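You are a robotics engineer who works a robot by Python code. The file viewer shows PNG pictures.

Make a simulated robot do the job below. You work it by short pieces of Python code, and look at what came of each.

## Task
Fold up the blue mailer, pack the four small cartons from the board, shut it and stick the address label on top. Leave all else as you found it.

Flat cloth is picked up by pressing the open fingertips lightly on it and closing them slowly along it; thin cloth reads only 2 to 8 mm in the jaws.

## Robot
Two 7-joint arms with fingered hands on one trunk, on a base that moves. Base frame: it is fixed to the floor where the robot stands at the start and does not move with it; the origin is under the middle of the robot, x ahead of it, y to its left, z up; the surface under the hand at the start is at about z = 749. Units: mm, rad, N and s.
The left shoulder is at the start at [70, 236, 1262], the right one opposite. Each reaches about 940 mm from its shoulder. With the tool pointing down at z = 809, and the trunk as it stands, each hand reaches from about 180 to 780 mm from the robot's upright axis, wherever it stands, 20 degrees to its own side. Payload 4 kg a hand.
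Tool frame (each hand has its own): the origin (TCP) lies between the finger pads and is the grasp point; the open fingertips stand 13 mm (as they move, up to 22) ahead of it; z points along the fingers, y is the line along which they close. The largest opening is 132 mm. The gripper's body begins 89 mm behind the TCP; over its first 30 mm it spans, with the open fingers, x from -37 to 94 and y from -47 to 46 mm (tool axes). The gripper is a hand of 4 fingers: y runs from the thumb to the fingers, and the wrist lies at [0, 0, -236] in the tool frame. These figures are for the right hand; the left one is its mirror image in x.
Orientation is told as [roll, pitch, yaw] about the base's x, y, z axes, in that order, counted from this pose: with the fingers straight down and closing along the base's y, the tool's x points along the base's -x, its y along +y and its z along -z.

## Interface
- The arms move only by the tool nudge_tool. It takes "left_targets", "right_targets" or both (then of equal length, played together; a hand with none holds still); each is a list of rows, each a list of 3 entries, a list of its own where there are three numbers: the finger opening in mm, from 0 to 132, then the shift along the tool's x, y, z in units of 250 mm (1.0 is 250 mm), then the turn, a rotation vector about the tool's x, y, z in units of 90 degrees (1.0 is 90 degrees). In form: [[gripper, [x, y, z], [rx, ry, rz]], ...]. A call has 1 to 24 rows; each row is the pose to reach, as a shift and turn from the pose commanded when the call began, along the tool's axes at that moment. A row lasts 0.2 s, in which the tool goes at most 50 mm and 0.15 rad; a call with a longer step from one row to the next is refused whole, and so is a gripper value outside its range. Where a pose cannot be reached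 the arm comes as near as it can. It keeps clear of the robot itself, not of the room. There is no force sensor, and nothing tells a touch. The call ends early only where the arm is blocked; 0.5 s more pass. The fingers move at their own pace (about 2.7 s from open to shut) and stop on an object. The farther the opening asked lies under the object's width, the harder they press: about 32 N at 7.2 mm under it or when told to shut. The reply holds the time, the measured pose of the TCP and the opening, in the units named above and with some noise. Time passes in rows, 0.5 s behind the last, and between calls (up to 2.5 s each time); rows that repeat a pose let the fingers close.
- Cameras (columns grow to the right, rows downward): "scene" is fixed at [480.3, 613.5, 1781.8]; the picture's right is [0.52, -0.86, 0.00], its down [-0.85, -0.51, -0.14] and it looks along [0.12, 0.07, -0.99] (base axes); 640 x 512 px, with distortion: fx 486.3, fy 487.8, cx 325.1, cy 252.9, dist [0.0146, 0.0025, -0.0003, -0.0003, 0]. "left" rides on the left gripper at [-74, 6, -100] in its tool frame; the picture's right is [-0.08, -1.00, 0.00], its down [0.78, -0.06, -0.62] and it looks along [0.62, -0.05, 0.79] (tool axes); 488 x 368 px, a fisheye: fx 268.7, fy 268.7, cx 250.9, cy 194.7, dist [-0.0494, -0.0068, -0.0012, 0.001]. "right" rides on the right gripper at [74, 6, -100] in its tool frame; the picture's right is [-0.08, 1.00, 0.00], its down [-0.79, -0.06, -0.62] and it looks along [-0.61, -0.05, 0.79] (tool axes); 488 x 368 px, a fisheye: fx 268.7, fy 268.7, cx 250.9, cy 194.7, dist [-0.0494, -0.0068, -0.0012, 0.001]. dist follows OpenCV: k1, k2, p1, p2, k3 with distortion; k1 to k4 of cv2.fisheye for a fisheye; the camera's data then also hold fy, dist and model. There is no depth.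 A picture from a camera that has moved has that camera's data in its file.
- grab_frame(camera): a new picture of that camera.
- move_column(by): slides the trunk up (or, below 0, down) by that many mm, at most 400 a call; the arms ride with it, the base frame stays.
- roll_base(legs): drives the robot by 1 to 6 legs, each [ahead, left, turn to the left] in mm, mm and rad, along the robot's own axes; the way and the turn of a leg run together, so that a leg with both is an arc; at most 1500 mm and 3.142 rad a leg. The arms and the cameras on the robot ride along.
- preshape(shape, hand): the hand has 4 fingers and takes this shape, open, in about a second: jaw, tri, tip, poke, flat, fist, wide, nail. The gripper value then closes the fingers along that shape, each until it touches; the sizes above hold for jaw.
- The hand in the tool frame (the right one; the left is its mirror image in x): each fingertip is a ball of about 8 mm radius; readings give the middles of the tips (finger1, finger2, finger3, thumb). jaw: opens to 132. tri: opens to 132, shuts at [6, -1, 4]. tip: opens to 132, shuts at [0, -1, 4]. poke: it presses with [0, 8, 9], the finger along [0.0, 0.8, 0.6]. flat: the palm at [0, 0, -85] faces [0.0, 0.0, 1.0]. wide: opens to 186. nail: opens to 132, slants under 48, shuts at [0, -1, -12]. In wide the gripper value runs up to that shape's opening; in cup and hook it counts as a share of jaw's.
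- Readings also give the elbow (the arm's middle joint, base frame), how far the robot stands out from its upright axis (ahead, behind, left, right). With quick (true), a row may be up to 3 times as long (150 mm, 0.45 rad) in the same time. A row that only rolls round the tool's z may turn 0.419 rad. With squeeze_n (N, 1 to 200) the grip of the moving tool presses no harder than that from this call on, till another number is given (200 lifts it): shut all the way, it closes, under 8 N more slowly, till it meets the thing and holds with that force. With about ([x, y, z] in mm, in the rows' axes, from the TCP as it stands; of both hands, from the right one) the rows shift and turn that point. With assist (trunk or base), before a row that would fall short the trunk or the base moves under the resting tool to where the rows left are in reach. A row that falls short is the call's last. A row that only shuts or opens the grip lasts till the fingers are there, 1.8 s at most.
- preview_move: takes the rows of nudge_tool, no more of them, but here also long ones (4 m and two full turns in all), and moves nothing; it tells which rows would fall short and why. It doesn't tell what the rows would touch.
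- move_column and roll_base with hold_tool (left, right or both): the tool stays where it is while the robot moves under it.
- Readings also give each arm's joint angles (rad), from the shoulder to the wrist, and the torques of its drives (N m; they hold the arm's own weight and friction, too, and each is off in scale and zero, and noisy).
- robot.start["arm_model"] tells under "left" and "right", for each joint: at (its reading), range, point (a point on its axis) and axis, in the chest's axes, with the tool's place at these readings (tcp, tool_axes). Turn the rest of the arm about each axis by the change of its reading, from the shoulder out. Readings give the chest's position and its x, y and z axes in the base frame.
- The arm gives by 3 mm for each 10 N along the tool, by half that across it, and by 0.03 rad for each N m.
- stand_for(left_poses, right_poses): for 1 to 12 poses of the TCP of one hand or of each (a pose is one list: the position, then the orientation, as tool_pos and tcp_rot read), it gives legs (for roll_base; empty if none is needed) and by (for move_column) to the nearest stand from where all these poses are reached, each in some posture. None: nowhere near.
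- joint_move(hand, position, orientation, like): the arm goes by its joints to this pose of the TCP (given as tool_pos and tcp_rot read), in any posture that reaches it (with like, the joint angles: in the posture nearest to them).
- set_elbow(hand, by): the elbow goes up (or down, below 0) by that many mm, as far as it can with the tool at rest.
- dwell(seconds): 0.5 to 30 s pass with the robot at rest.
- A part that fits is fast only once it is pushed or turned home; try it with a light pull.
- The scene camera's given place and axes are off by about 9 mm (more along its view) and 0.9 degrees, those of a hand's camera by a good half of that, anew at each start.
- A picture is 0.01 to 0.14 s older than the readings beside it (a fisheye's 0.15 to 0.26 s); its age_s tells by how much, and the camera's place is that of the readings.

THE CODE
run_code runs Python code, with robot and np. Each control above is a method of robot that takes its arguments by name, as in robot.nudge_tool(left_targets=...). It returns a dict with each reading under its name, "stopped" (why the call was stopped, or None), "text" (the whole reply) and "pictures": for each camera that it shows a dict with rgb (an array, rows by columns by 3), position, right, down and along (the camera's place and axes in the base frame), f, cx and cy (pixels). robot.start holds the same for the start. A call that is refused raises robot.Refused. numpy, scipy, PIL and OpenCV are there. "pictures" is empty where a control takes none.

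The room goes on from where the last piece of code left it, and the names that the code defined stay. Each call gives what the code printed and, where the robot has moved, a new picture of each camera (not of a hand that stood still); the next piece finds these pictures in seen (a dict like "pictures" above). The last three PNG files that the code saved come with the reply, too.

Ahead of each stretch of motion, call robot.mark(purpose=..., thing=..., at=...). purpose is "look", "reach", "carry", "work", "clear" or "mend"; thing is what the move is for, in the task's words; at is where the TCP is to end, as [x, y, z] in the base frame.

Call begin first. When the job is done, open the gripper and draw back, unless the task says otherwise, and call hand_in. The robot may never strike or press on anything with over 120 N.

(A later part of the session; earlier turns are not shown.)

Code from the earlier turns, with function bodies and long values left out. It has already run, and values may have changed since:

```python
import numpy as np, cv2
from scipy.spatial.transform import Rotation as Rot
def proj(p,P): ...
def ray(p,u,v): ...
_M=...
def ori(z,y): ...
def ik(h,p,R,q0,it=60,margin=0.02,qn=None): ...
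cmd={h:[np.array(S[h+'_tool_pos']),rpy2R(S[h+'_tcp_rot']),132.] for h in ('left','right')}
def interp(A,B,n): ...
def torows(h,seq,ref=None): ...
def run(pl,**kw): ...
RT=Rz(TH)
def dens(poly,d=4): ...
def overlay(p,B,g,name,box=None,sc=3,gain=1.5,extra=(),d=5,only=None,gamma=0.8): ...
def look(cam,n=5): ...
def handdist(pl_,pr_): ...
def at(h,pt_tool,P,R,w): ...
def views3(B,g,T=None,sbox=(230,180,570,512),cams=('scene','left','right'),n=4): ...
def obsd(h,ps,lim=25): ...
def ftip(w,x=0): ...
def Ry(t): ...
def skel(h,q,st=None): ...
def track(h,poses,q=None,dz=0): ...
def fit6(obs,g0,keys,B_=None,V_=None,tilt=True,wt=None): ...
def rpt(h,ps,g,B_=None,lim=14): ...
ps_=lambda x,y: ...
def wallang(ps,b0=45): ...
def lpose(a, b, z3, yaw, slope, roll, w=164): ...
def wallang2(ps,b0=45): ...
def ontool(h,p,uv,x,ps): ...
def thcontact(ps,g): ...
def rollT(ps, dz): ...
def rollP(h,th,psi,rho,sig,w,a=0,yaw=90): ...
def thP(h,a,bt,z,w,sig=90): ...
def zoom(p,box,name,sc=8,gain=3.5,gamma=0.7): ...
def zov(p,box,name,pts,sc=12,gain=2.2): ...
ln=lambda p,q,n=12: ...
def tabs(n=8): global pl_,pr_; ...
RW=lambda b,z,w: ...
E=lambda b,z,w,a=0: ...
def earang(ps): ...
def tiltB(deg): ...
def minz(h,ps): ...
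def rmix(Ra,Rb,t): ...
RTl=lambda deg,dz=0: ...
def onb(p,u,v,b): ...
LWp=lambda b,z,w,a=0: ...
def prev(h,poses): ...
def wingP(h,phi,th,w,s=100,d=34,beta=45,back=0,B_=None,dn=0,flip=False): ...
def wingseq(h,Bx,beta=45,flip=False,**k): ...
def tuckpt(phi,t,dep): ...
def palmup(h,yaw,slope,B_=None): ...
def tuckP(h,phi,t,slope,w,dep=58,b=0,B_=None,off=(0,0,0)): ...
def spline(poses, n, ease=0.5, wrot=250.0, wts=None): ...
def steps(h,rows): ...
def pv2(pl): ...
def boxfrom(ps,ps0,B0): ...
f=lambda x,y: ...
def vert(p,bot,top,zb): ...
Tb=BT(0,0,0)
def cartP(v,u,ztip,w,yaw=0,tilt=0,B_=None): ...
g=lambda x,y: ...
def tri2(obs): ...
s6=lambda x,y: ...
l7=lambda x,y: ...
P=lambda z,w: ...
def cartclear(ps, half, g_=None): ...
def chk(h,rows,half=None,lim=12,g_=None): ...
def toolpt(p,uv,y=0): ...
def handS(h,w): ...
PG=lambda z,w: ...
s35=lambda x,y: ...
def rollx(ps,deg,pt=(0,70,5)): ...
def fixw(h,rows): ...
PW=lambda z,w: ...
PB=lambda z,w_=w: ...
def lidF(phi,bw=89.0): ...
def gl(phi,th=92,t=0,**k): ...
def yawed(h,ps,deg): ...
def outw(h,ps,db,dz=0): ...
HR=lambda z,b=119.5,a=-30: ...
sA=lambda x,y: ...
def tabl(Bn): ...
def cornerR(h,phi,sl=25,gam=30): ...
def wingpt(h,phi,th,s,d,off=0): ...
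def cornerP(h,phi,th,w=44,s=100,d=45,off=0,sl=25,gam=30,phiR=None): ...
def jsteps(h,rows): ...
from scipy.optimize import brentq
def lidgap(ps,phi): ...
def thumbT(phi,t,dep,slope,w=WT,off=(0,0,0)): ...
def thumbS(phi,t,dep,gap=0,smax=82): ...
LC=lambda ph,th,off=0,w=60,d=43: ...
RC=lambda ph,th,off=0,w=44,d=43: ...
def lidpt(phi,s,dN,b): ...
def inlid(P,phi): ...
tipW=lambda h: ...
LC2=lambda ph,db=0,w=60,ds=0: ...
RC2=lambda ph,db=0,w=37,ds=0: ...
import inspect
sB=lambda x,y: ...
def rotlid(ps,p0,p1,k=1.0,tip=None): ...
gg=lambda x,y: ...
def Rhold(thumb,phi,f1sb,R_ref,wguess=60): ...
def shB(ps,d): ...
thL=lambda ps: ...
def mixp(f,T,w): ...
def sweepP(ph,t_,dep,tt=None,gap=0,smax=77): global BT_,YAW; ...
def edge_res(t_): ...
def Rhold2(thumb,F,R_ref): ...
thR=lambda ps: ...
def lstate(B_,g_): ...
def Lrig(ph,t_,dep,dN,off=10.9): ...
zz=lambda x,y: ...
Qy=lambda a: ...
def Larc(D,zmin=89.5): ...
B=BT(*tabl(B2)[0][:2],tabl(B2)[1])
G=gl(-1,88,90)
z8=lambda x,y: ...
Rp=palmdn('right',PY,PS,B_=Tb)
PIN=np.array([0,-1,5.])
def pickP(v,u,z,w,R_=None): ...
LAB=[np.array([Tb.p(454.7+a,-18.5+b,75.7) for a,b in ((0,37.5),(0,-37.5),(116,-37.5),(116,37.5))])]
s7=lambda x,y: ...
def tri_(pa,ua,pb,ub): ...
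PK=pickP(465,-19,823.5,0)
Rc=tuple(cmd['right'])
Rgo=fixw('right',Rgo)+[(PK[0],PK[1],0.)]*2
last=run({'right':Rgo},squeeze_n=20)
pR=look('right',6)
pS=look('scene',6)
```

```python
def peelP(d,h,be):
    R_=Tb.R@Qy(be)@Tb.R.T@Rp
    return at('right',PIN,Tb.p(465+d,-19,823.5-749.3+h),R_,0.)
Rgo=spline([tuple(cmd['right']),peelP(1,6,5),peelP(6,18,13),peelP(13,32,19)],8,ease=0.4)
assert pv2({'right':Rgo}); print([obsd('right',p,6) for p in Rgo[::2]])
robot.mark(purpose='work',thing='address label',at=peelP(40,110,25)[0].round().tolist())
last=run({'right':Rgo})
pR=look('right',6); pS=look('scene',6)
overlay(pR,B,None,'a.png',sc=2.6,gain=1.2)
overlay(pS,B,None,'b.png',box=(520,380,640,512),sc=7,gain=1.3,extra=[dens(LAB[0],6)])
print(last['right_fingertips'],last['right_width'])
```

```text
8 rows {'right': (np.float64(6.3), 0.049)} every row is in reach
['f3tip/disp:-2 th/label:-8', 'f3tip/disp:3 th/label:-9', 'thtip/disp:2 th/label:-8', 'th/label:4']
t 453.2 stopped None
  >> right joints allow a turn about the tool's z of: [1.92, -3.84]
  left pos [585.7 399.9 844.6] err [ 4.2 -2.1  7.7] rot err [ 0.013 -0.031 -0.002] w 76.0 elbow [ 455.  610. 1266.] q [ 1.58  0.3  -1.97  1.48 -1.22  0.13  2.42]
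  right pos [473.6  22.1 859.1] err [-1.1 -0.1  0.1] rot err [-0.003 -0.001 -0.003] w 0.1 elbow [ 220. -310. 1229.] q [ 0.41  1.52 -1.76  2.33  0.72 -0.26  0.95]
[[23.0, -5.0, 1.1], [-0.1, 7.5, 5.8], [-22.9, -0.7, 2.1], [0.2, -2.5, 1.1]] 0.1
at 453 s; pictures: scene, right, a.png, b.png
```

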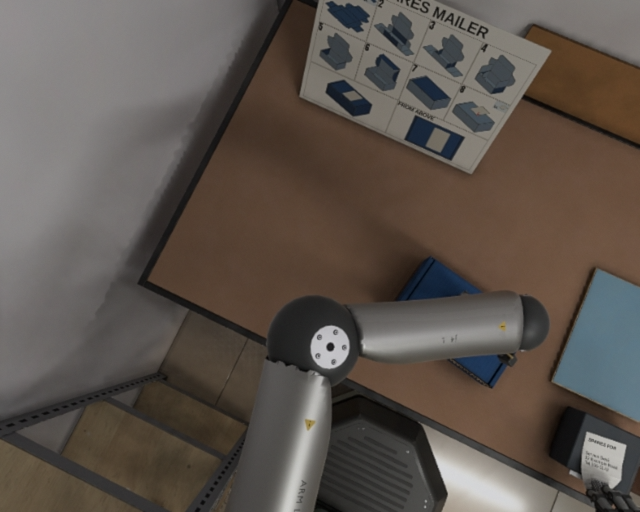

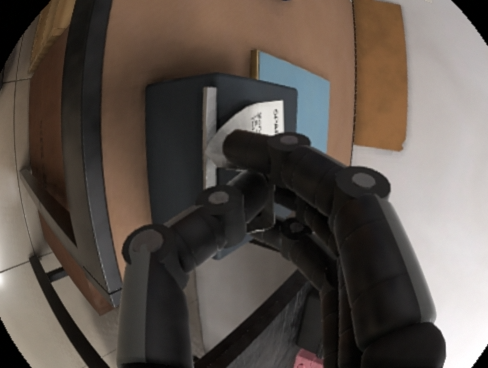

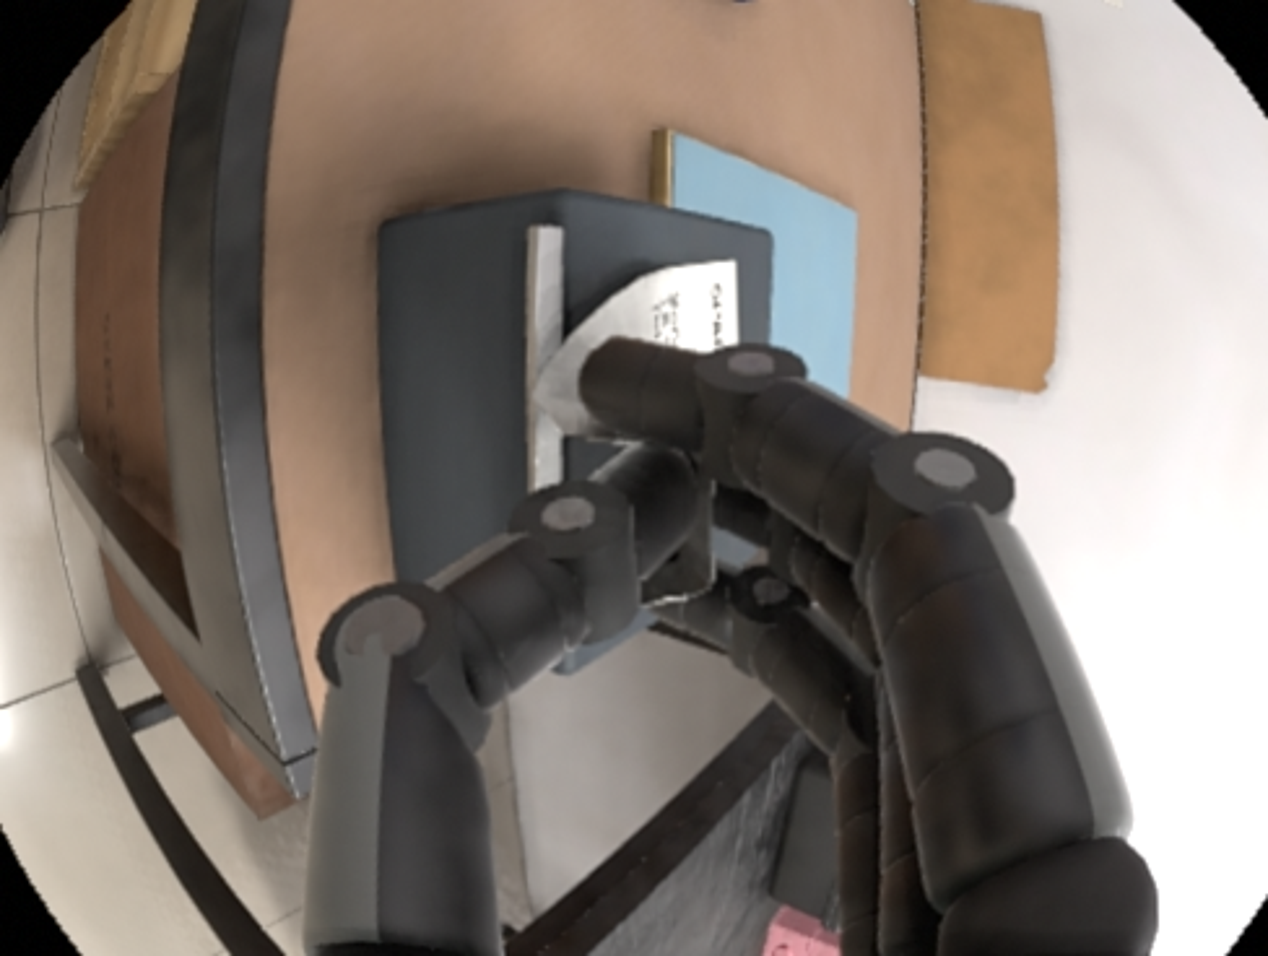

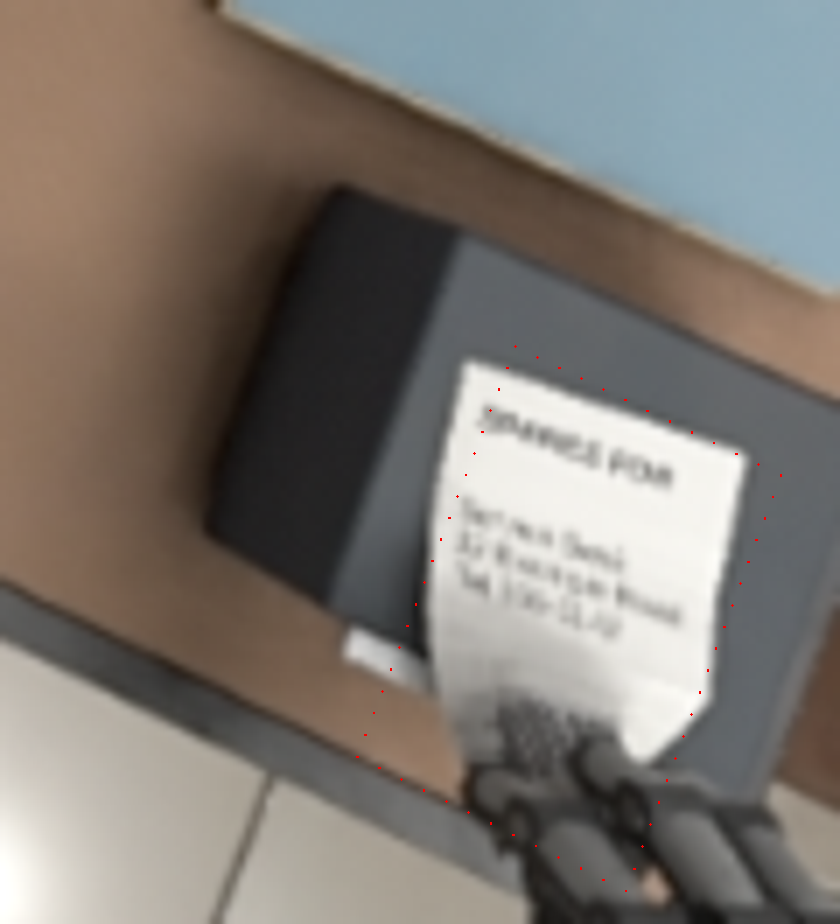

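```python
Rc=tuple(cmd['right'])
e1=peelP(20,75,16); e2=peelP(28,112,12); e2=(e2[0]+Tb.R@np.array([0,25,0.]),e2[1],0.)
Rgo=spline([Rc,e1,e2],8,ease=0.5); assert pv2({'right':Rgo}); jsteps('right',Rgo[::3])
robot.mark(purpose='carry',thing='address label',at=B.p(-48,-19.5,102).round().tolist())
last=run({'right':Rgo})
pR=look('right',6); pS=look('scene',6)
overlay(pR,B,None,'a.png',sc=2.6,gain=1.2)
overlay(pS,B,None,'b.png',box=(520,380,640,512),sc=7,gain=1.3,extra=[dens(LAB[0],6)])
print(last['right_fingertips'],last['right_width'])
```

```text
8 rows {'right': (np.float64(12.9), 0.021)} every row is in reach
0 [ 0.43  1.54 -1.75  2.34  0.7  -0.27  0.96] e0.000 dq0.02 elb [ 186. -332. 1230.]
1 [ 0.44  1.6  -1.74  2.42  0.71 -0.26  0.93] e0.000 dq0.08 elb [ 178. -334. 1250.]
2 [ 0.44  1.59 -1.74  2.49  0.77 -0.3   0.84] e0.000 dq0.09 elb [ 180. -334. 1247.]
t 455.3 stopped None
  >> right joints allow a turn about the tool's z of: [2.094, -3.84]
  left pos [585.7 400.  844.6] err [ 4.2 -2.   7.7] rot err [ 0.012 -0.032 -0.005] w 76.6 elbow [ 455.  610. 1266.] q [ 1.58  0.3  -1.97  1.48 -1.22  0.13  2.42]
  right pos [486.6  49.9 939.3] err [-0.3  1.5  0.7] rot err [-0.001  0.004 -0.002] w 0.1 elbow [ 210. -311. 1248.] q [ 0.42  1.58 -1.73  2.52  0.8  -0.31  0.81]
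[[23.0, -5.7, 1.3], [-0.1, 7.5, 5.8], [-23.2, -0.1, 3.1], [0.2, -2.5, 1.1]] 0.1
at 455 s; pictures: scene, right, a.png, b.png
```

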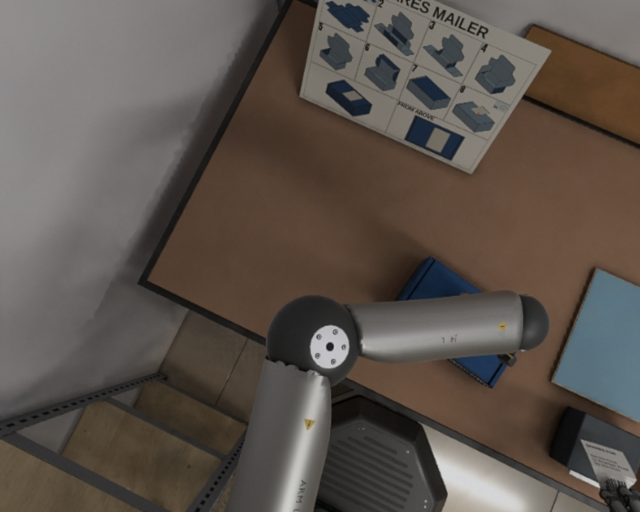

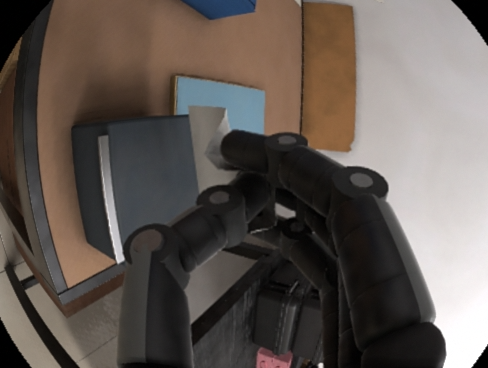

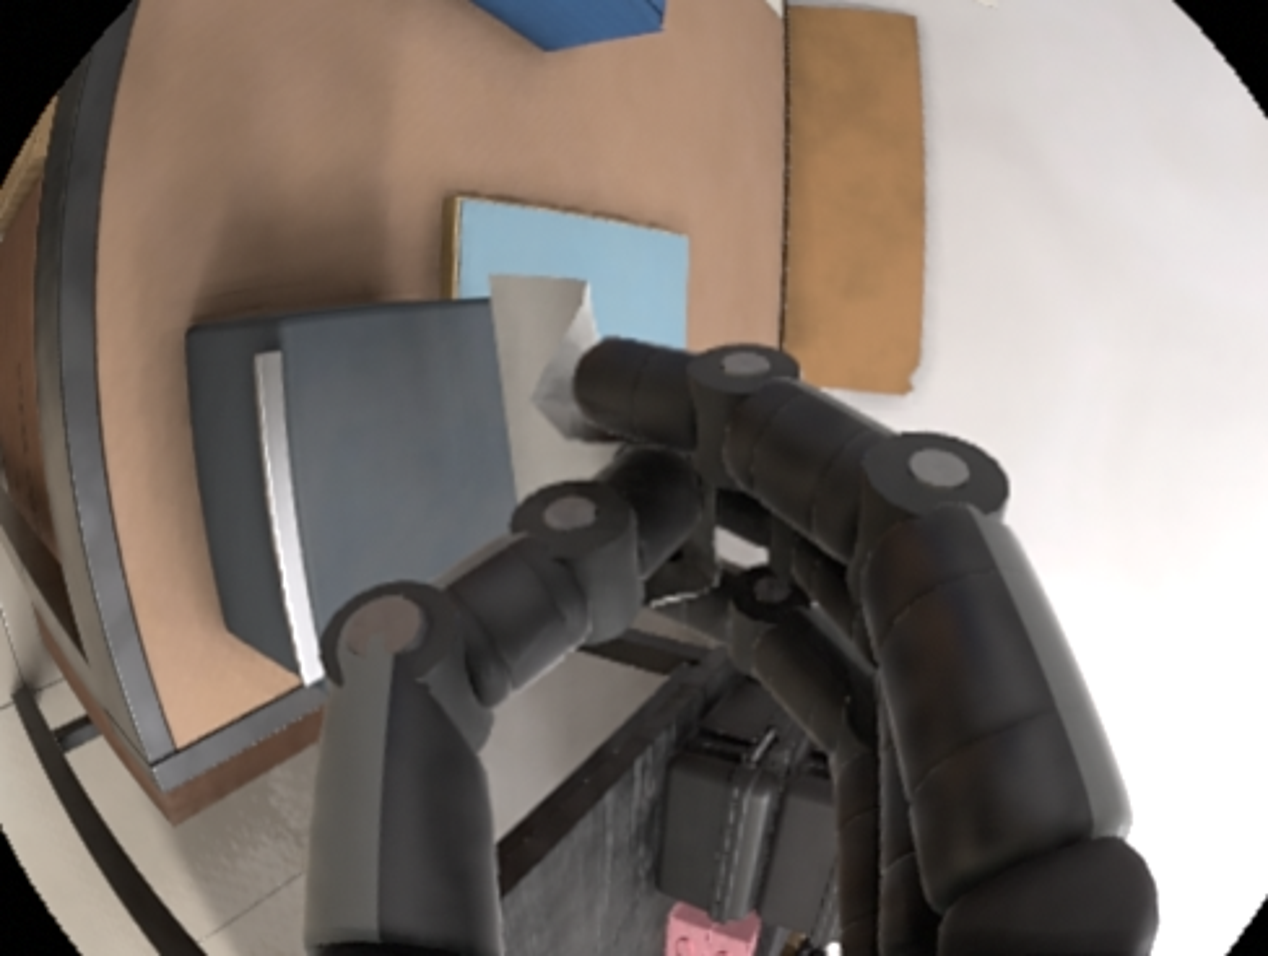

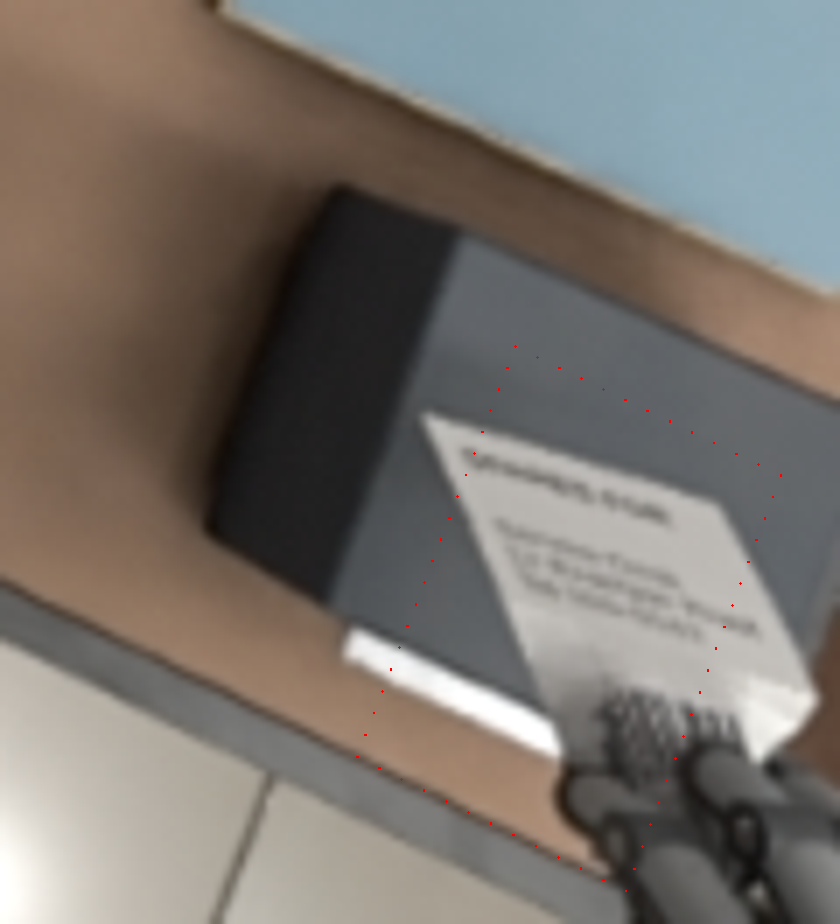

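```python
T0=lambda P:(Tb.inv(P)+[0,0,749.3]).round(1)
Pin=np.array(last['right_tool_pos'])+cmd['right'][1]@PIN; print('pinch',T0(Pin))
BLp=tri_(pR,gg(489,275),pS,s7(423,412)); print('BL',T0(BLp))
for s_ in ((505,600),(528,655),(548,710)):
    P=tri_(pR,gg(586,281),pS,s7(*s_)); print('kinkL',T0(P),np.round(proj(pR,P)[0]-gg(586,281),1),np.round(proj(pS,P)[0]-s7(*s_),1),np.linalg.norm(P-BLp).round(1))
# far edge: second point on it in the right camera
d=np.array(ray(pS,*s7(718,503))).ravel(); d/=np.linalg.norm(d); nrm=np.cross(np.ravel(ray(pR,*gg(489,275))),np.ravel(ray(pR,*gg(516,500))))
k=((pR['position']-pS['position'])@nrm)/(d@nrm); BRp=pS['position']+k*d; print('BR',T0(BRp),np.linalg.norm(BRp-BLp).round(1))
d=np.array(ray(pS,*s7(818,697))).ravel(); d/=np.linalg.norm(d)
for L_ in (60,70,80):
    k=brentq(lambda k:np.linalg.norm(pS['position']+k*d-BRp)-L_,800,np.linalg.norm(BRp-pS['position'])); print(L_,T0(pS['position']+k*d), ((pS['position']+k*d-BRp)@(BLp-BRp)/75/L_).round(2))
zoom(pR,(170,90,330,250),'a.png',6,1.8)
```

```text
pinch [492.8   7.5 936.2]
BL [544.   48.2 849.6]
kinkL [511.3  44.7 906.2] [-0.3 -0.5] [0.2 0. ] 65.5
kinkL [501.4  42.5 914.2] [2. 3.] [-1.4 -0.3] 77.6
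kinkL [491.6  40.5 921.9] [4.5 6.5] [-2.7 -0.6] 89.7
BR [556.2 -27.4 850.8] 76.7
60 [523.4 -34.  900.6] -0.04
70 [523.6 -26.  912.7] 0.08
80 [523.8 -18.9 923.4] 0.16
at 455 s; pictures: a.png
```

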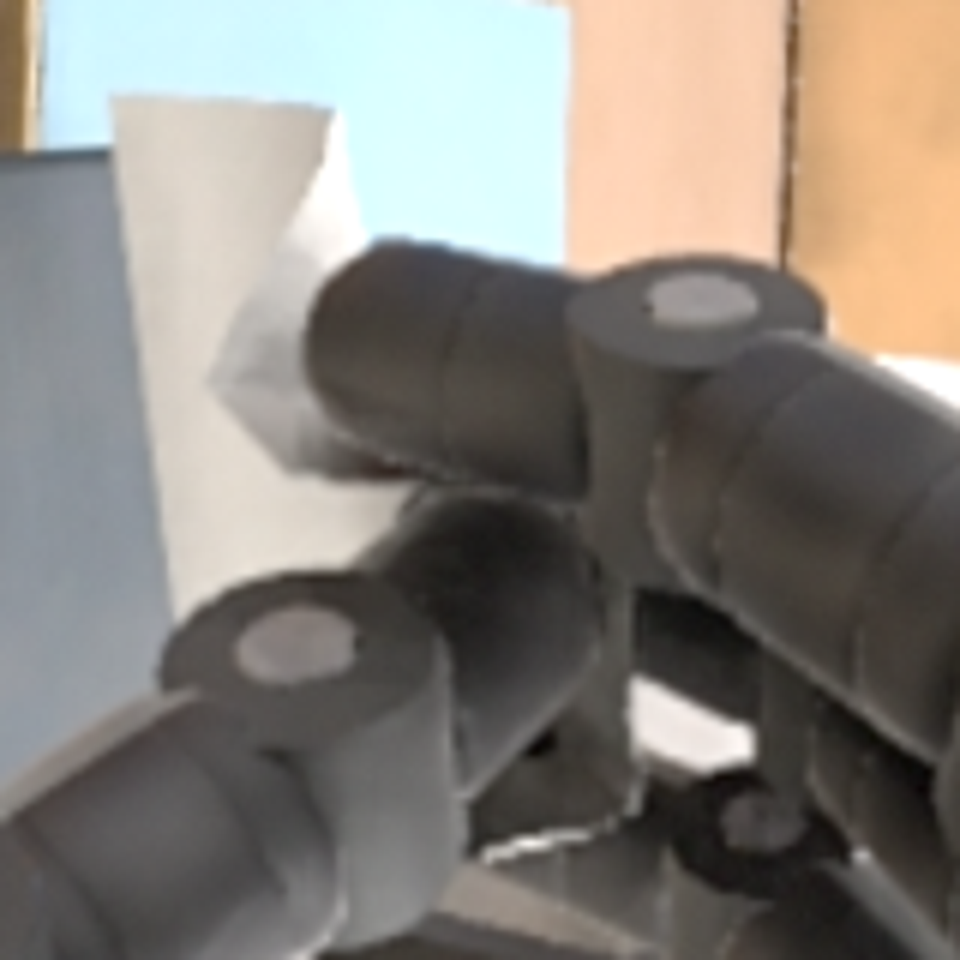

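```python
obs=[('left','oL',2,gg(334,750)),('left','oL',3,gg(797,712))]
pL=look('left',6); V={'left':pL,'scene':pS,'right':pR}
overlay(pS,B,G,'a.png',box=(340,170,620,430),sc=3.5,gain=1.6,only=('oL','oR','f','b','l'))
Rc0=tuple(cmd['right']); FE=(BLp+BRp)/2; e=BLp-BRp; lyaw=np.degrees(np.arctan2(-(Tb.R.T@e)[0],(Tb.R.T@e)[1])); print('label yaw',lyaw)
Rzw=lambda d:Rot.from_rotvec([0,0,np.radians(d)]).as_matrix()
Qz=Rzw(tabl(B)[1]-lyaw); rel=B.R.T@Qz@(Rc0[0]+Rc0[1]@PIN-FE); print('pinch rel far edge',rel.round(1),np.linalg.norm(rel[[0,2]]))
LB=-19.5
def layP(ang,ch,be=0,dz=0,w=0.):
    P=B.p(57-ch*np.cos(np.radians(ang)),LB+rel[1],76.5+dz+ch*np.sin(np.radians(ang)))
    return at('right',PIN,P,B.R@Qy(be)@B.R.T@Qz@Rc0[1],w)
a0=np.degrees(np.arctan2(rel[2],-rel[0])); print(a0)
W=[Rc0,layP(a0,103,0,40),layP(a0,103),layP(40,102.5),layP(22,101)]
for ps in W[1:]: print((Tb.inv(ps[0])+[0,0,749.3]).round(),B.inv(ps[0]).round(),(B.R.T@ps[1][:,2]).round(2),rpt('right',ps,G,lim=25))
rows=spline(W,20); jsteps('right',rows[1::3])
print(robot.preview_move(right_targets=torows('right',rows))['text'][:600])
```

```text
label yaw 9.190704398930338
pinch rel far edge [-57.1   4.8  85.3] 102.65164001477685
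56.205009283772426
[645. 309. 954.] [ -4. -16. 205.] [ 0.87  0.23 -0.44] 
[645. 309. 914.] [ -4. -16. 165.] [ 0.87  0.23 -0.44] 
[624. 313. 895.] [-25. -16. 145.] [ 0.87  0.23 -0.44] 
[609. 315. 867.] [-41. -16. 117.] [ 0.87  0.23 -0.44] th/f:16 th/l:19 th/t:19
0 [ 1.21  1.27 -2.55  2.49  1.06 -0.51  0.75] e0.025 dq0.82 elb [ 278. -311. 1205.]
1 [ 1.04  0.82 -2.27  2.44  1.45 -0.91  0.46] e0.000 dq0.45 elb [ 383. -221. 1127.]
2 [ 0.56  0.5  -1.57  2.23  1.42 -1.03  0.02] e0.000 dq0.70 elb [ 342. -122. 1001.]
3 [ 0.39  0.18 -1.32  2.01  1.43 -0.97 -0.22] e0.000 dq0.32 elb [312. -14. 955.]
4 [ 0.32  0.   -1.22  1.88  1.44 -0.87 -0.32] e0.000 dq0.18 elb [291.  46. 947.]
5 [ 0.28  0.05 -1.27  1.79  1.34 -0.81 -0.12] e0.000 dq0.20 elb [278.  30. 941.]
6 [ 0.23  0.06 -1.32  1.74  1.33 -0.73 -0.02] e0.000 dq0.09 elb [257.  24. 935.]
right hand would fall short: row 2, 3, 14 (row 2: joint 3, 4 at its end (1 is at the shoulder); short by 21.0 mm and 0.017 rad; another posture of the arm reaches the last pose; with assist the robot looks for a place from which the rows are in reach)
right fingertips at the last pose, as now bent (base frame): [[573.0, 393.0, 863.0], [586.0, 371.0, 871.0], [583.0, 348.0, 864.0], [577.0, 370.0, 864.0]]
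at 455 s; pictures: scene, a.png
```

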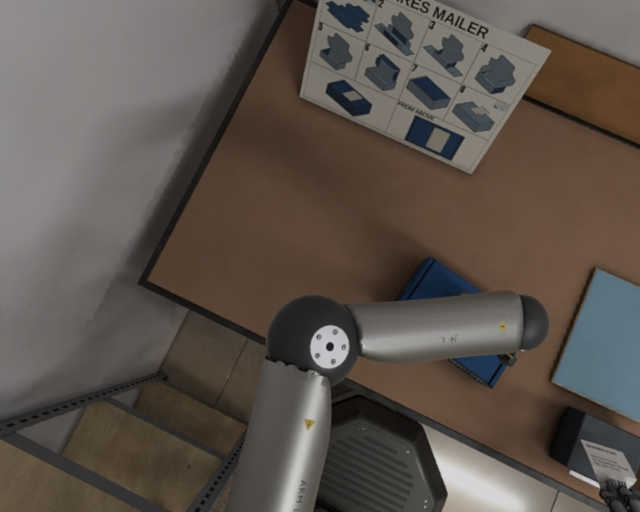

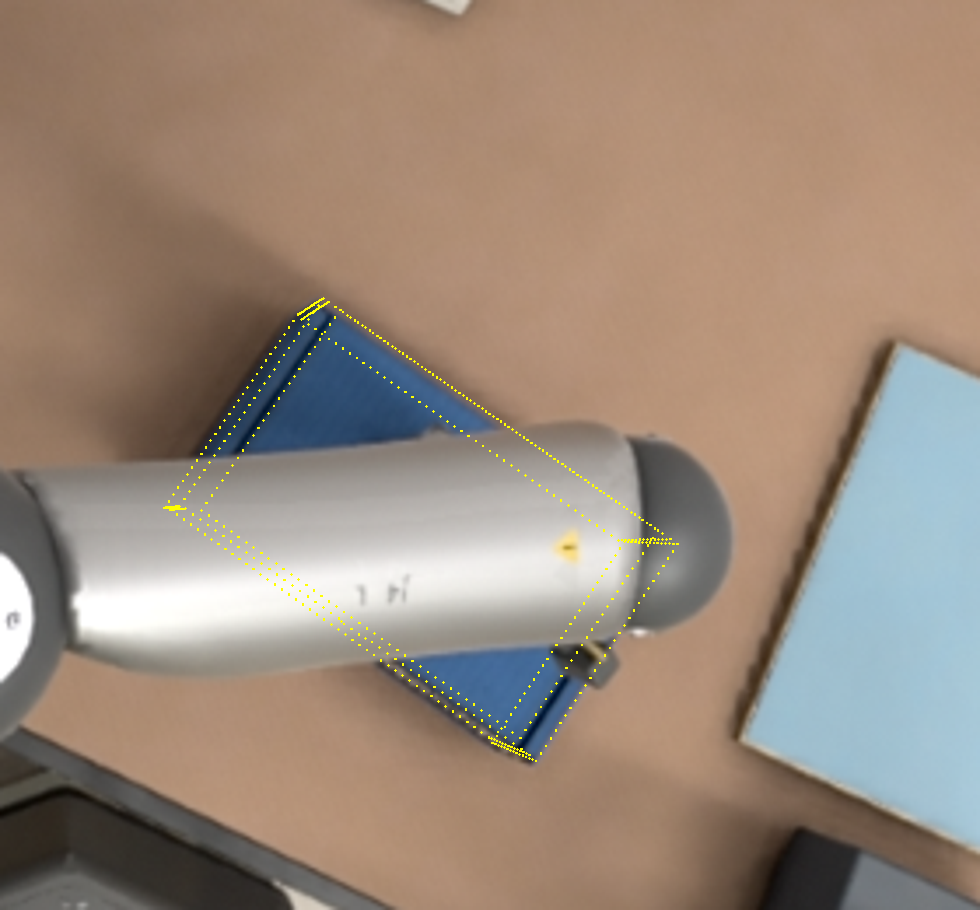

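```python
def postures(h,ps,N=60,dz=0,seed=0):
    C=np.array(last['chest axes']).T; c=np.array(last['chest position'])+[0,0,dz]; rg=_M[h]['rg']; rs=np.random.RandomState(seed); out=[]
    for k in range(N):
        q0=np.array([rs.uniform(0,1.8),rs.uniform(0,1.3),rs.uniform(-2.5,-1),1.8,rs.uniform(-1.4,1.4),rs.uniform(-1.8,0.3),rs.uniform(-1,2.5)])
        q,e=ik(h,C.T@(ps[0]-c),C.T@ps[1],q0,it=80)
        if e<2e-3: out.append((((skel(h,q)+[0,0,dz])@RT)[3].round(),q.round(2)))
    out.sort(key=lambda o:o[0][2]); return out
for be in (0,15,30):
    for nm,ps in (('land',layP(a0+be,103,be)),('end',layP(24,100,be))):
        o=postures('right',ps); print('be',be,nm,len(o))
        for x in o[::max(1,len(o)//4)]+o[-1:]: print('    ',x[0],x[1])
```

```text
be 0 land 56
     [216.  70. 931.] [ 0.08 -0.08 -1.01  1.83  1.14 -0.67 -0.28]
     [304.  24. 951.] [ 0.37  0.07 -1.33  1.79  1.4  -0.88 -0.1 ]
     [ 487.  -34. 1134.] [ 1.18  0.24 -1.83  1.89 -0.58 -1.59  2.45]
     [ 501.   -1. 1161.] [ 1.3   0.13 -2.26  1.85  0.95 -1.6   1.36]
     [ 501.   36. 1164.] [ 1.32  0.01 -2.39  1.78  1.45 -1.66  1.01]
be 0 end 56
     [199.  51. 927.] [ 0.04 -0.02 -1.1   1.77  1.16 -0.59 -0.15]
     [282.  18. 942.] [ 0.31  0.09 -1.41  1.73  1.4  -0.8   0.01]
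     [295.  15. 947.] [ 0.35  0.09 -1.46  1.72  1.43 -0.83  0.03]
     [ 494.   -4. 1144.] [ 1.24  0.14 -2.14  1.86 -0.02 -1.63  2.21]
     [ 495.   71. 1158.] [ 1.3  -0.1  -2.55  1.74  1.36 -1.71  1.26]
be 15 land 55
     [268. 110. 952.] [ 0.23 -0.2  -0.88  1.8   1.33 -1.03 -0.51]
     [ 406.  -41. 1021.] [ 0.74  0.26 -1.43  1.87  0.83 -1.47  0.69]
     [ 406.  -59. 1026.] [ 0.74  0.31 -1.36  1.9   0.39 -1.48  1.08]
     [ 411.  -60. 1032.] [ 0.75  0.31 -1.2   1.9  -0.43 -1.48  1.74]
     [ 469.  -19. 1096.] [ 1.01  0.19 -1.31  1.78 -1.45 -1.35  2.86]
     [ 481.  132. 1380.] [ 1.97 -0.27 -2.4   1.86 -0.92 -0.65 -2.53]
be 15 end 60
     [232.  71. 934.] [ 0.13 -0.08 -1.05  1.82  1.3  -0.95 -0.29]
     [ 420.  -14. 1031.] [ 0.82  0.18 -1.81  1.8   1.39 -1.47  0.51]
     [ 433.  -61. 1056.] [ 0.89  0.32 -1.74  1.91  0.45 -1.5   1.37]
     [ 433.  -64. 1057.] [ 0.89  0.32 -1.71  1.91  0.31 -1.5   1.49]
     [ 483.  162. 1317.] [ 1.78 -0.37 -2.4   1.84 -1.12 -0.78 -2.35]
be 30 land 59
     [341.  33. 969.] [ 0.44  0.01 -0.69  1.79 -0.12 -1.58  0.93]
     [346.  31. 972.] [ 0.46  0.03 -0.79  1.78  0.29 -1.58  0.62]
     [367.  76. 991.] [ 0.53 -0.13 -0.43  1.64 -1.38 -1.61  1.92]
     [ 498.  -26. 1159.] [ 1.21  0.22 -1.34  1.64 -1.41 -0.89  2.87]
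     [ 499.   51. 1382.] [ 1.95 -0.03 -2.29  1.75 -0.77 -0.36 -2.89]
     [ 465.  117. 1428.] [ 2.13 -0.24 -2.55  1.77 -0.5  -0.25 -2.68]
be 30 end 47
     [324. -17. 961.] [ 0.4   0.17 -0.91  1.89 -0.42 -1.53  1.46]
     [323. -24. 962.] [ 0.4   0.19 -0.98  1.9  -0.11 -1.53  1.22]
     [332. -20. 965.] [ 0.44  0.19 -1.14  1.89  0.51 -1.54  0.76]
     [345.   1. 971.] [ 0.5   0.13 -1.25  1.83  1.07 -1.54  0.31]
     [ 501.   98. 1346.] [ 1.85 -0.17 -2.32  1.86 -0.85 -0.54 -2.65]
     [ 463.  163. 1390.] [ 2.03 -0.38 -2.52  1.88 -0.62 -0.44 -2.47]
at 455 s; pictures: none, as the robot has not moved
```

```python
def LpatP(a,b,z,w=14.,lean=10):
    R_=B.R@Qy(lean)@ori([0,0,-1],[1,0,0])
    return at('left',ftip(w),B.p(a,b,z),R_,w)
print((B.R.T@cmd['left'][1]).round(2)); print((B.R.T@LpatP(44,LB,85)[1]).round(2))
for be in (-6,-12):
  for v1,u1,z1 in ((550,60,935),(580,60,925)):
    hov=layP(a0+be,103,be,28)
    m1=at('right',PIN,Tb.p(v1,u1,z1-749.3),rmix(Rc0[1],hov[1],0.4),0.); m2=at('right',PIN,Tb.p(625,185,z1-749.3),rmix(Rc0[1],hov[1],0.9),0.)
    car=spline([Rc0,m1,m2,hov],14); lay=spline([hov,layP(a0+be,103,be),layP(36,102.5,be),layP(22,101,be)],10)
    print(be,v1,robot.preview_move(right_targets=torows('right',car+lay))['text'].split('\n')[0][:260])
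    T=track('right',car+lay); print('   ',[t[0].round(2).tolist() for t in (T[4],T[9],T[13],T[-1])],max(t[1] for t in T).round(3))
```

```text
[[ 0.15  0.98 -0.13]
 [ 0.99 -0.15 -0.02]
 [-0.04 -0.12 -0.99]]
[[ 0.    0.98 -0.17]
 [ 1.    0.   -0.  ]
 [ 0.   -0.17 -0.98]]
-6 550 every row is in reach
    [[0.68, 1.03, -1.88, 2.4, 1.22, -0.76, 0.49], [0.38, 0.35, -1.41, 2.06, 1.45, -0.82, -0.09], [0.35, 0.06, -1.36, 1.81, 1.45, -0.75, -0.16], [0.28, 0.09, -1.43, 1.68, 1.38, -0.65, 0.05]] 0.009
-6 580 every row is in reach
    [[0.51, 1.13, -1.6, 2.36, 0.92, -0.71, 0.67], [0.4, 0.37, -1.44, 2.04, 1.45, -0.82, -0.03], [0.35, 0.06, -1.36, 1.81, 1.45, -0.75, -0.16], [0.28, 0.09, -1.43, 1.68, 1.38, -0.65, 0.05]] 0.0
-12 550 every row is in reach
    [[0.57, 1.01, -1.78, 2.38, 1.23, -0.68, 0.43], [0.38, 0.36, -1.47, 2.01, 1.45, -0.69, -0.03], [0.34, 0.08, -1.43, 1.76, 1.45, -0.62, -0.08], [0.28, 0.09, -1.48, 1.61, 1.4, -0.54, 0.11]] 0.006
-12 580 every row is in reach
    [[0.48, 1.11, -1.61, 2.34, 1.0, -0.65, 0.61], [0.39, 0.37, -1.49, 1.99, 1.45, -0.69, 0.01], [0.34, 0.08, -1.43, 1.76, 1.45, -0.62, -0.08], [0.28, 0.09, -1.48, 1.61, 1.4, -0.54, 0.11]] 0.0
at 455 s; pictures: scene
```

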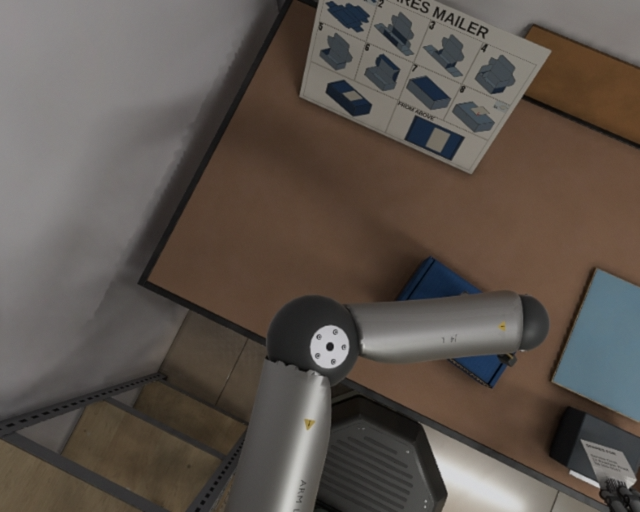

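```python
BE_=-10
hov=layP(a0+BE_,103,BE_,28)
m1=at('right',PIN,Tb.p(565,55,928-749.3),rmix(Rc0[1],hov[1],0.4),0.); m2=at('right',PIN,Tb.p(615,135,928-749.3),rmix(Rc0[1],hov[1],0.8),0.)
car1=spline([Rc0,m1,m2],13,ease=0.6)
Lc=tuple(cmd['left']); Lst=LpatP(38,135,130)
Lgo=interp(Lc,shB(Lc,(2,0,16)),3); Lgo=Lgo+fixw('left',spline([Lgo[-1],(shB(Lc,(12,30,38))[0],rmix(Lc[1],Lst[1],0.3),58.),Lst],10,ease=0.4))
for a,b in zip(Lgo[::2],car1[::2]): print(B.inv(a[0]).round(),round(a[2]),rpt('left',a,G,lim=8),handdist(a,b),obsd('right',b,40))
pl={'left':Lgo,'right':car1}; assert pv2(pl); jsteps('left',Lgo[2::3])
robot.mark(purpose='carry',thing='address label',at=layP(22,101,BE_)[0].round().tolist())
last=run(pl)
V=views3(B,G,sbox=(340,170,620,430))
```

```text
[-39.  17.  93.] 76 f3tip/l:-3 ('cam', 'f1tip', 242) 
[-38.  17. 104.] 76 f3tip/l:8 ('cam', 'f1tip', 222) 
[-32.  35. 119.] 65  ('cam', 'f1tip', 215) 
[-22.  60. 129.] 51  ('cam', 'f1tip', 211) 
[ -8.  88. 134.] 37  ('cam', 'f1tip', 209) 
[  9. 115. 137.] 24  ('cam', 'f1tip', 210) 
[ 24. 135. 138.] 14  ('cam', 'f1tip', 214) 
13 rows {'left': (np.float64(16.4), 0.019), 'right': (np.float64(17.4), 0.031)} every row is in reach
0 [ 1.59  0.3  -1.97  1.46 -1.23  0.18  2.39] e0.000 dq0.05 elb [ 505.  564. 1269.]
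1 [ 1.63  0.34 -1.97  1.43 -1.28  0.23  2.37] e0.000 dq0.05 elb [ 502.  576. 1283.]
2 [ 1.65  0.34 -2.    1.31 -1.3   0.3   2.28] e0.000 dq0.12 elb [ 501.  579. 1289.]
3 [ 1.65  0.31 -2.06  1.12 -1.33  0.37  2.17] e0.000 dq0.19 elb [ 504.  568. 1288.]
t 458.4 stopped None
  >> left joints allow a turn about the tool's z of: [5.411, -0.873]
  >> right joints allow a turn about the tool's z of: [2.793, -3.142]
  left pos [655.4 513.8 886.6] err [ 0.4 -0.1 -0.2] rot err [-0.003  0.001 -0.002] w 17.5 elbow [ 454.  612. 1297.] q [ 1.68  0.3  -2.12  1.12 -1.28  0.43  2.19]
  right pos [596.4 190.8 929.9] err [ 0.4  1.8 -0.6] rot err [-0.002  0.003 -0.004] w 0.1 elbow [ 298. -160. 1013.] q [ 0.37  0.72 -1.48  2.23  1.3  -0.73  0.2 ]
at 458 s; pictures: scene, right, left, a.png, b.png, c.png
```

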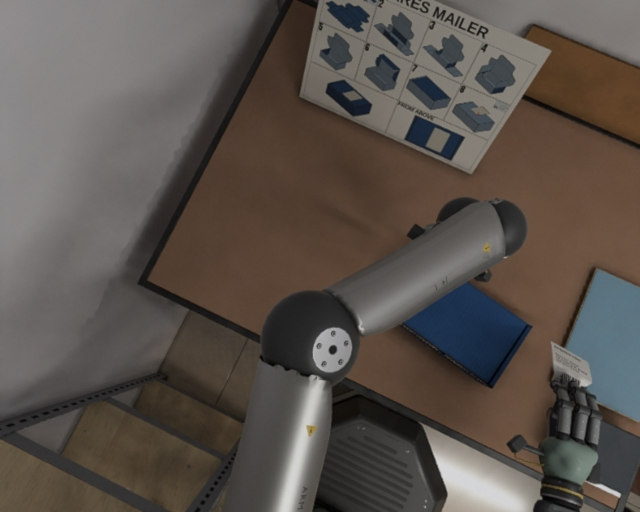

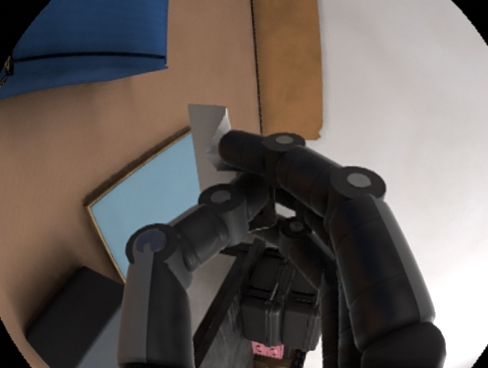

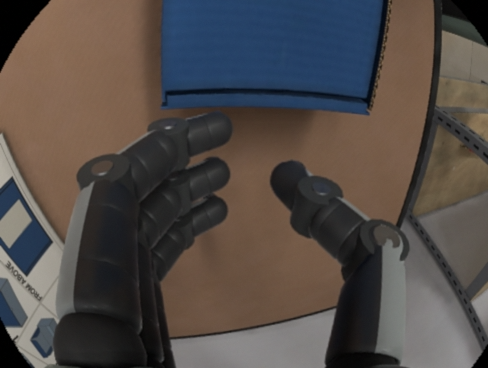

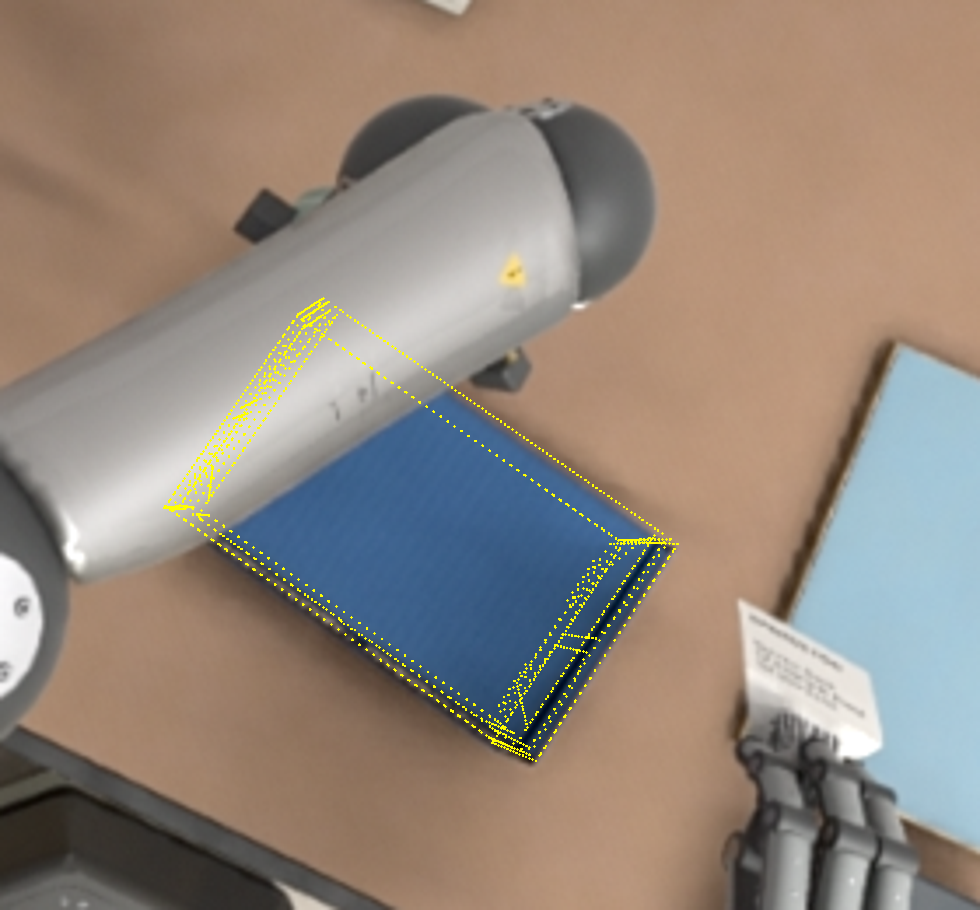

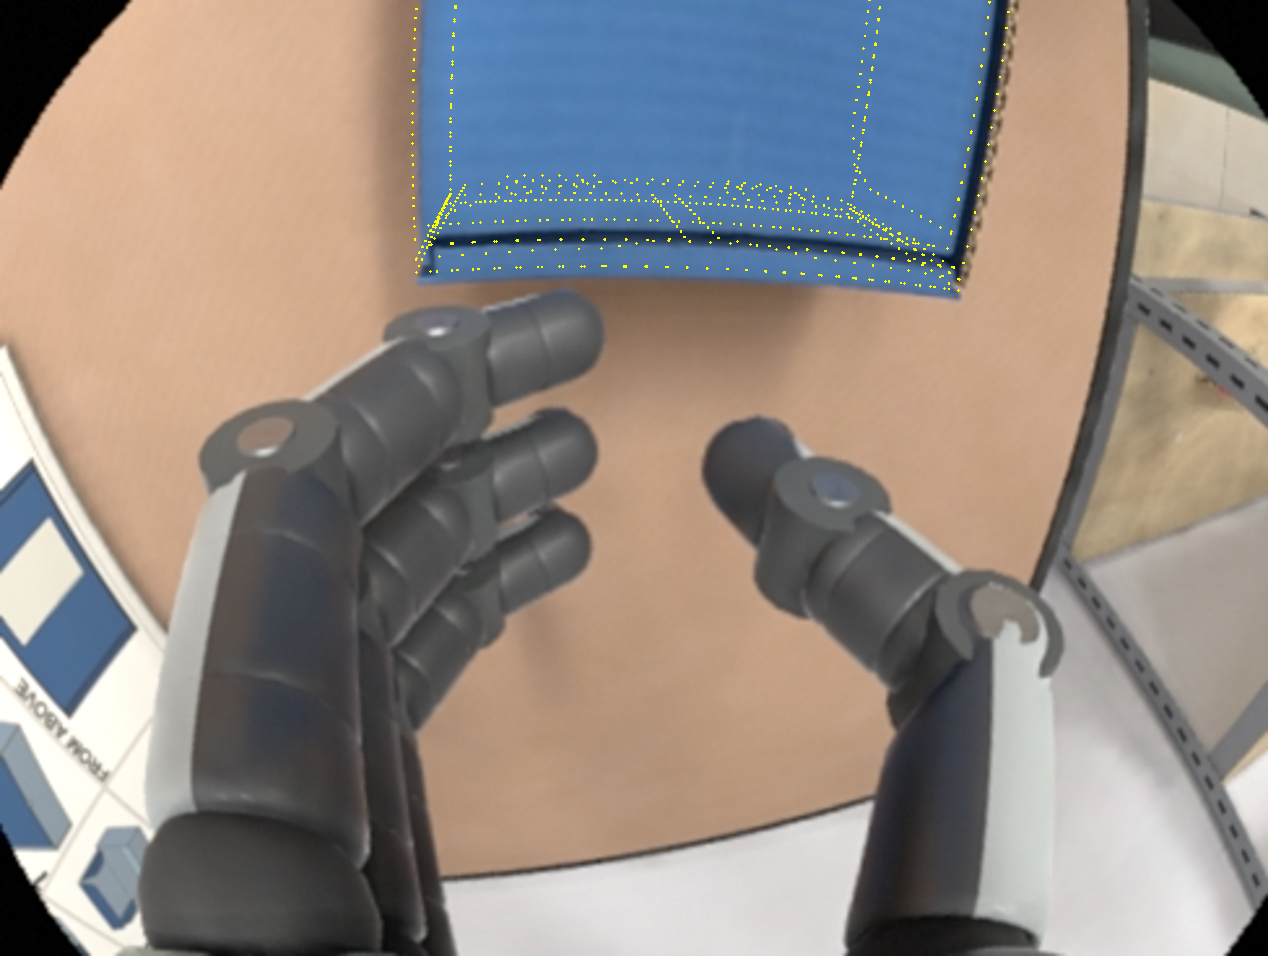

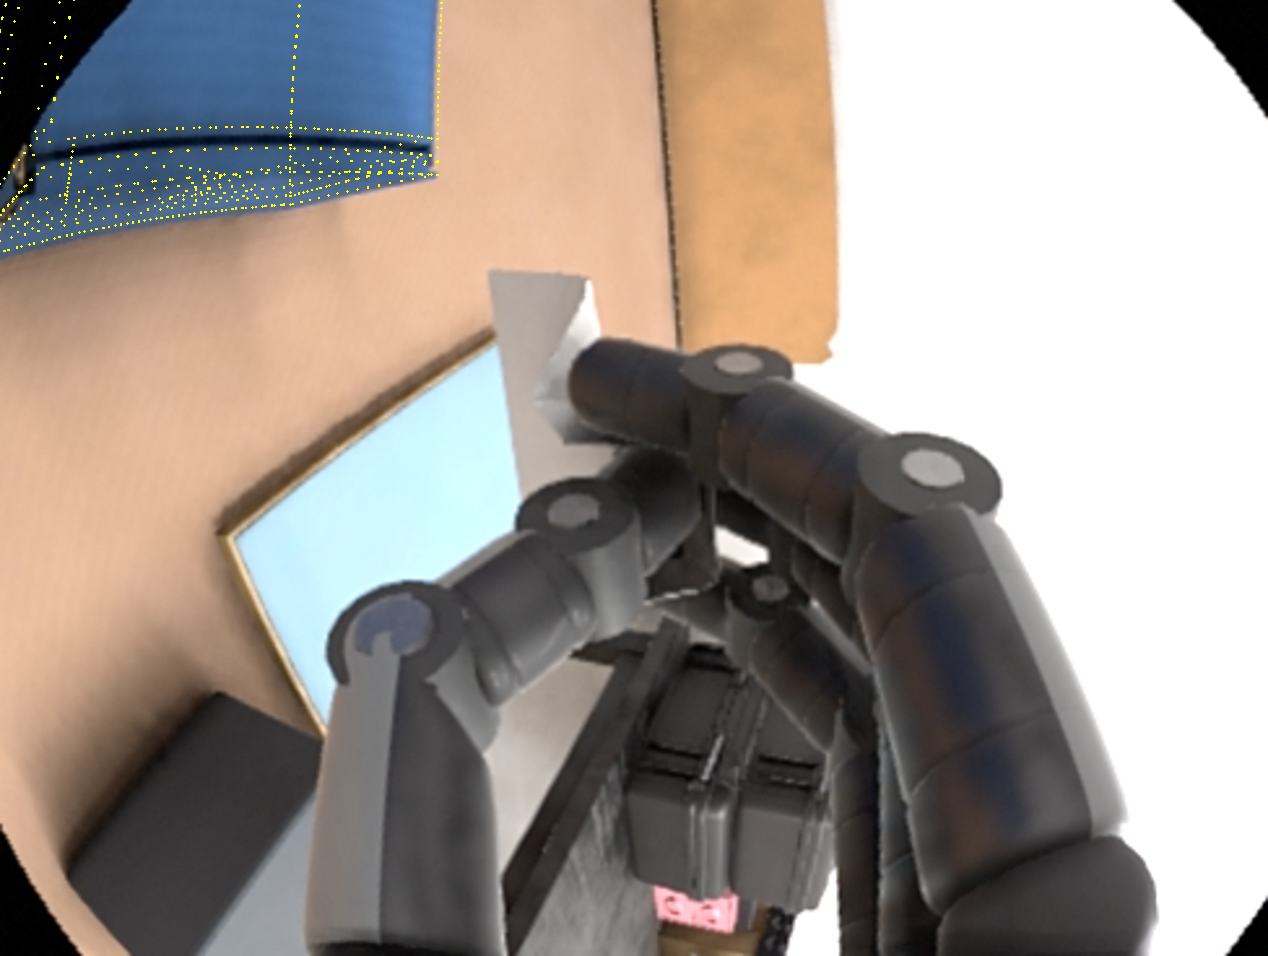

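```python
obs=[('scene','oR',3,sB(533,761)-.5),('scene','oR',2,sB(674,545)-.5),('left','oL',2,gg(418,283)),('left','oL',3,gg(959,296)),('right','oR',2,gg(436,177))]
G2,B2=fit6(obs,G,[],tilt=False); print(tabl(B2))
zoom(V['scene'],(540,330,610,400),'a.png',12,1.2)
overlay(V['scene'],B2,G,'b.png',box=(390,265,550,400),sc=7,gain=1.8,only=('oL','oR','f','b'))
```

```text
{'b': 89.0, 'f': 89.5, 'efR': 89, 'ebR': 89, 'efL': 90, 'ebL': 90, 'l': 92, 'oR': 89, 'sR': 92, 'iR': 88, 'wL': 88, 'oL': 90, 'sL': 90, 'iL': 90, 'wR': 88, 't': 90} shift [-0.8  1.5  0. ] rot [ 0.   -0.   -0.14] 
res [-0.4 -0.1  0.3 -0.5  0.2 -2.  -0.2 -0.  -0.1 -2.3]
(array([651. , 325.6, 749.3]), np.float64(-10.14))
at 458 s; pictures: a.png, b.png
```

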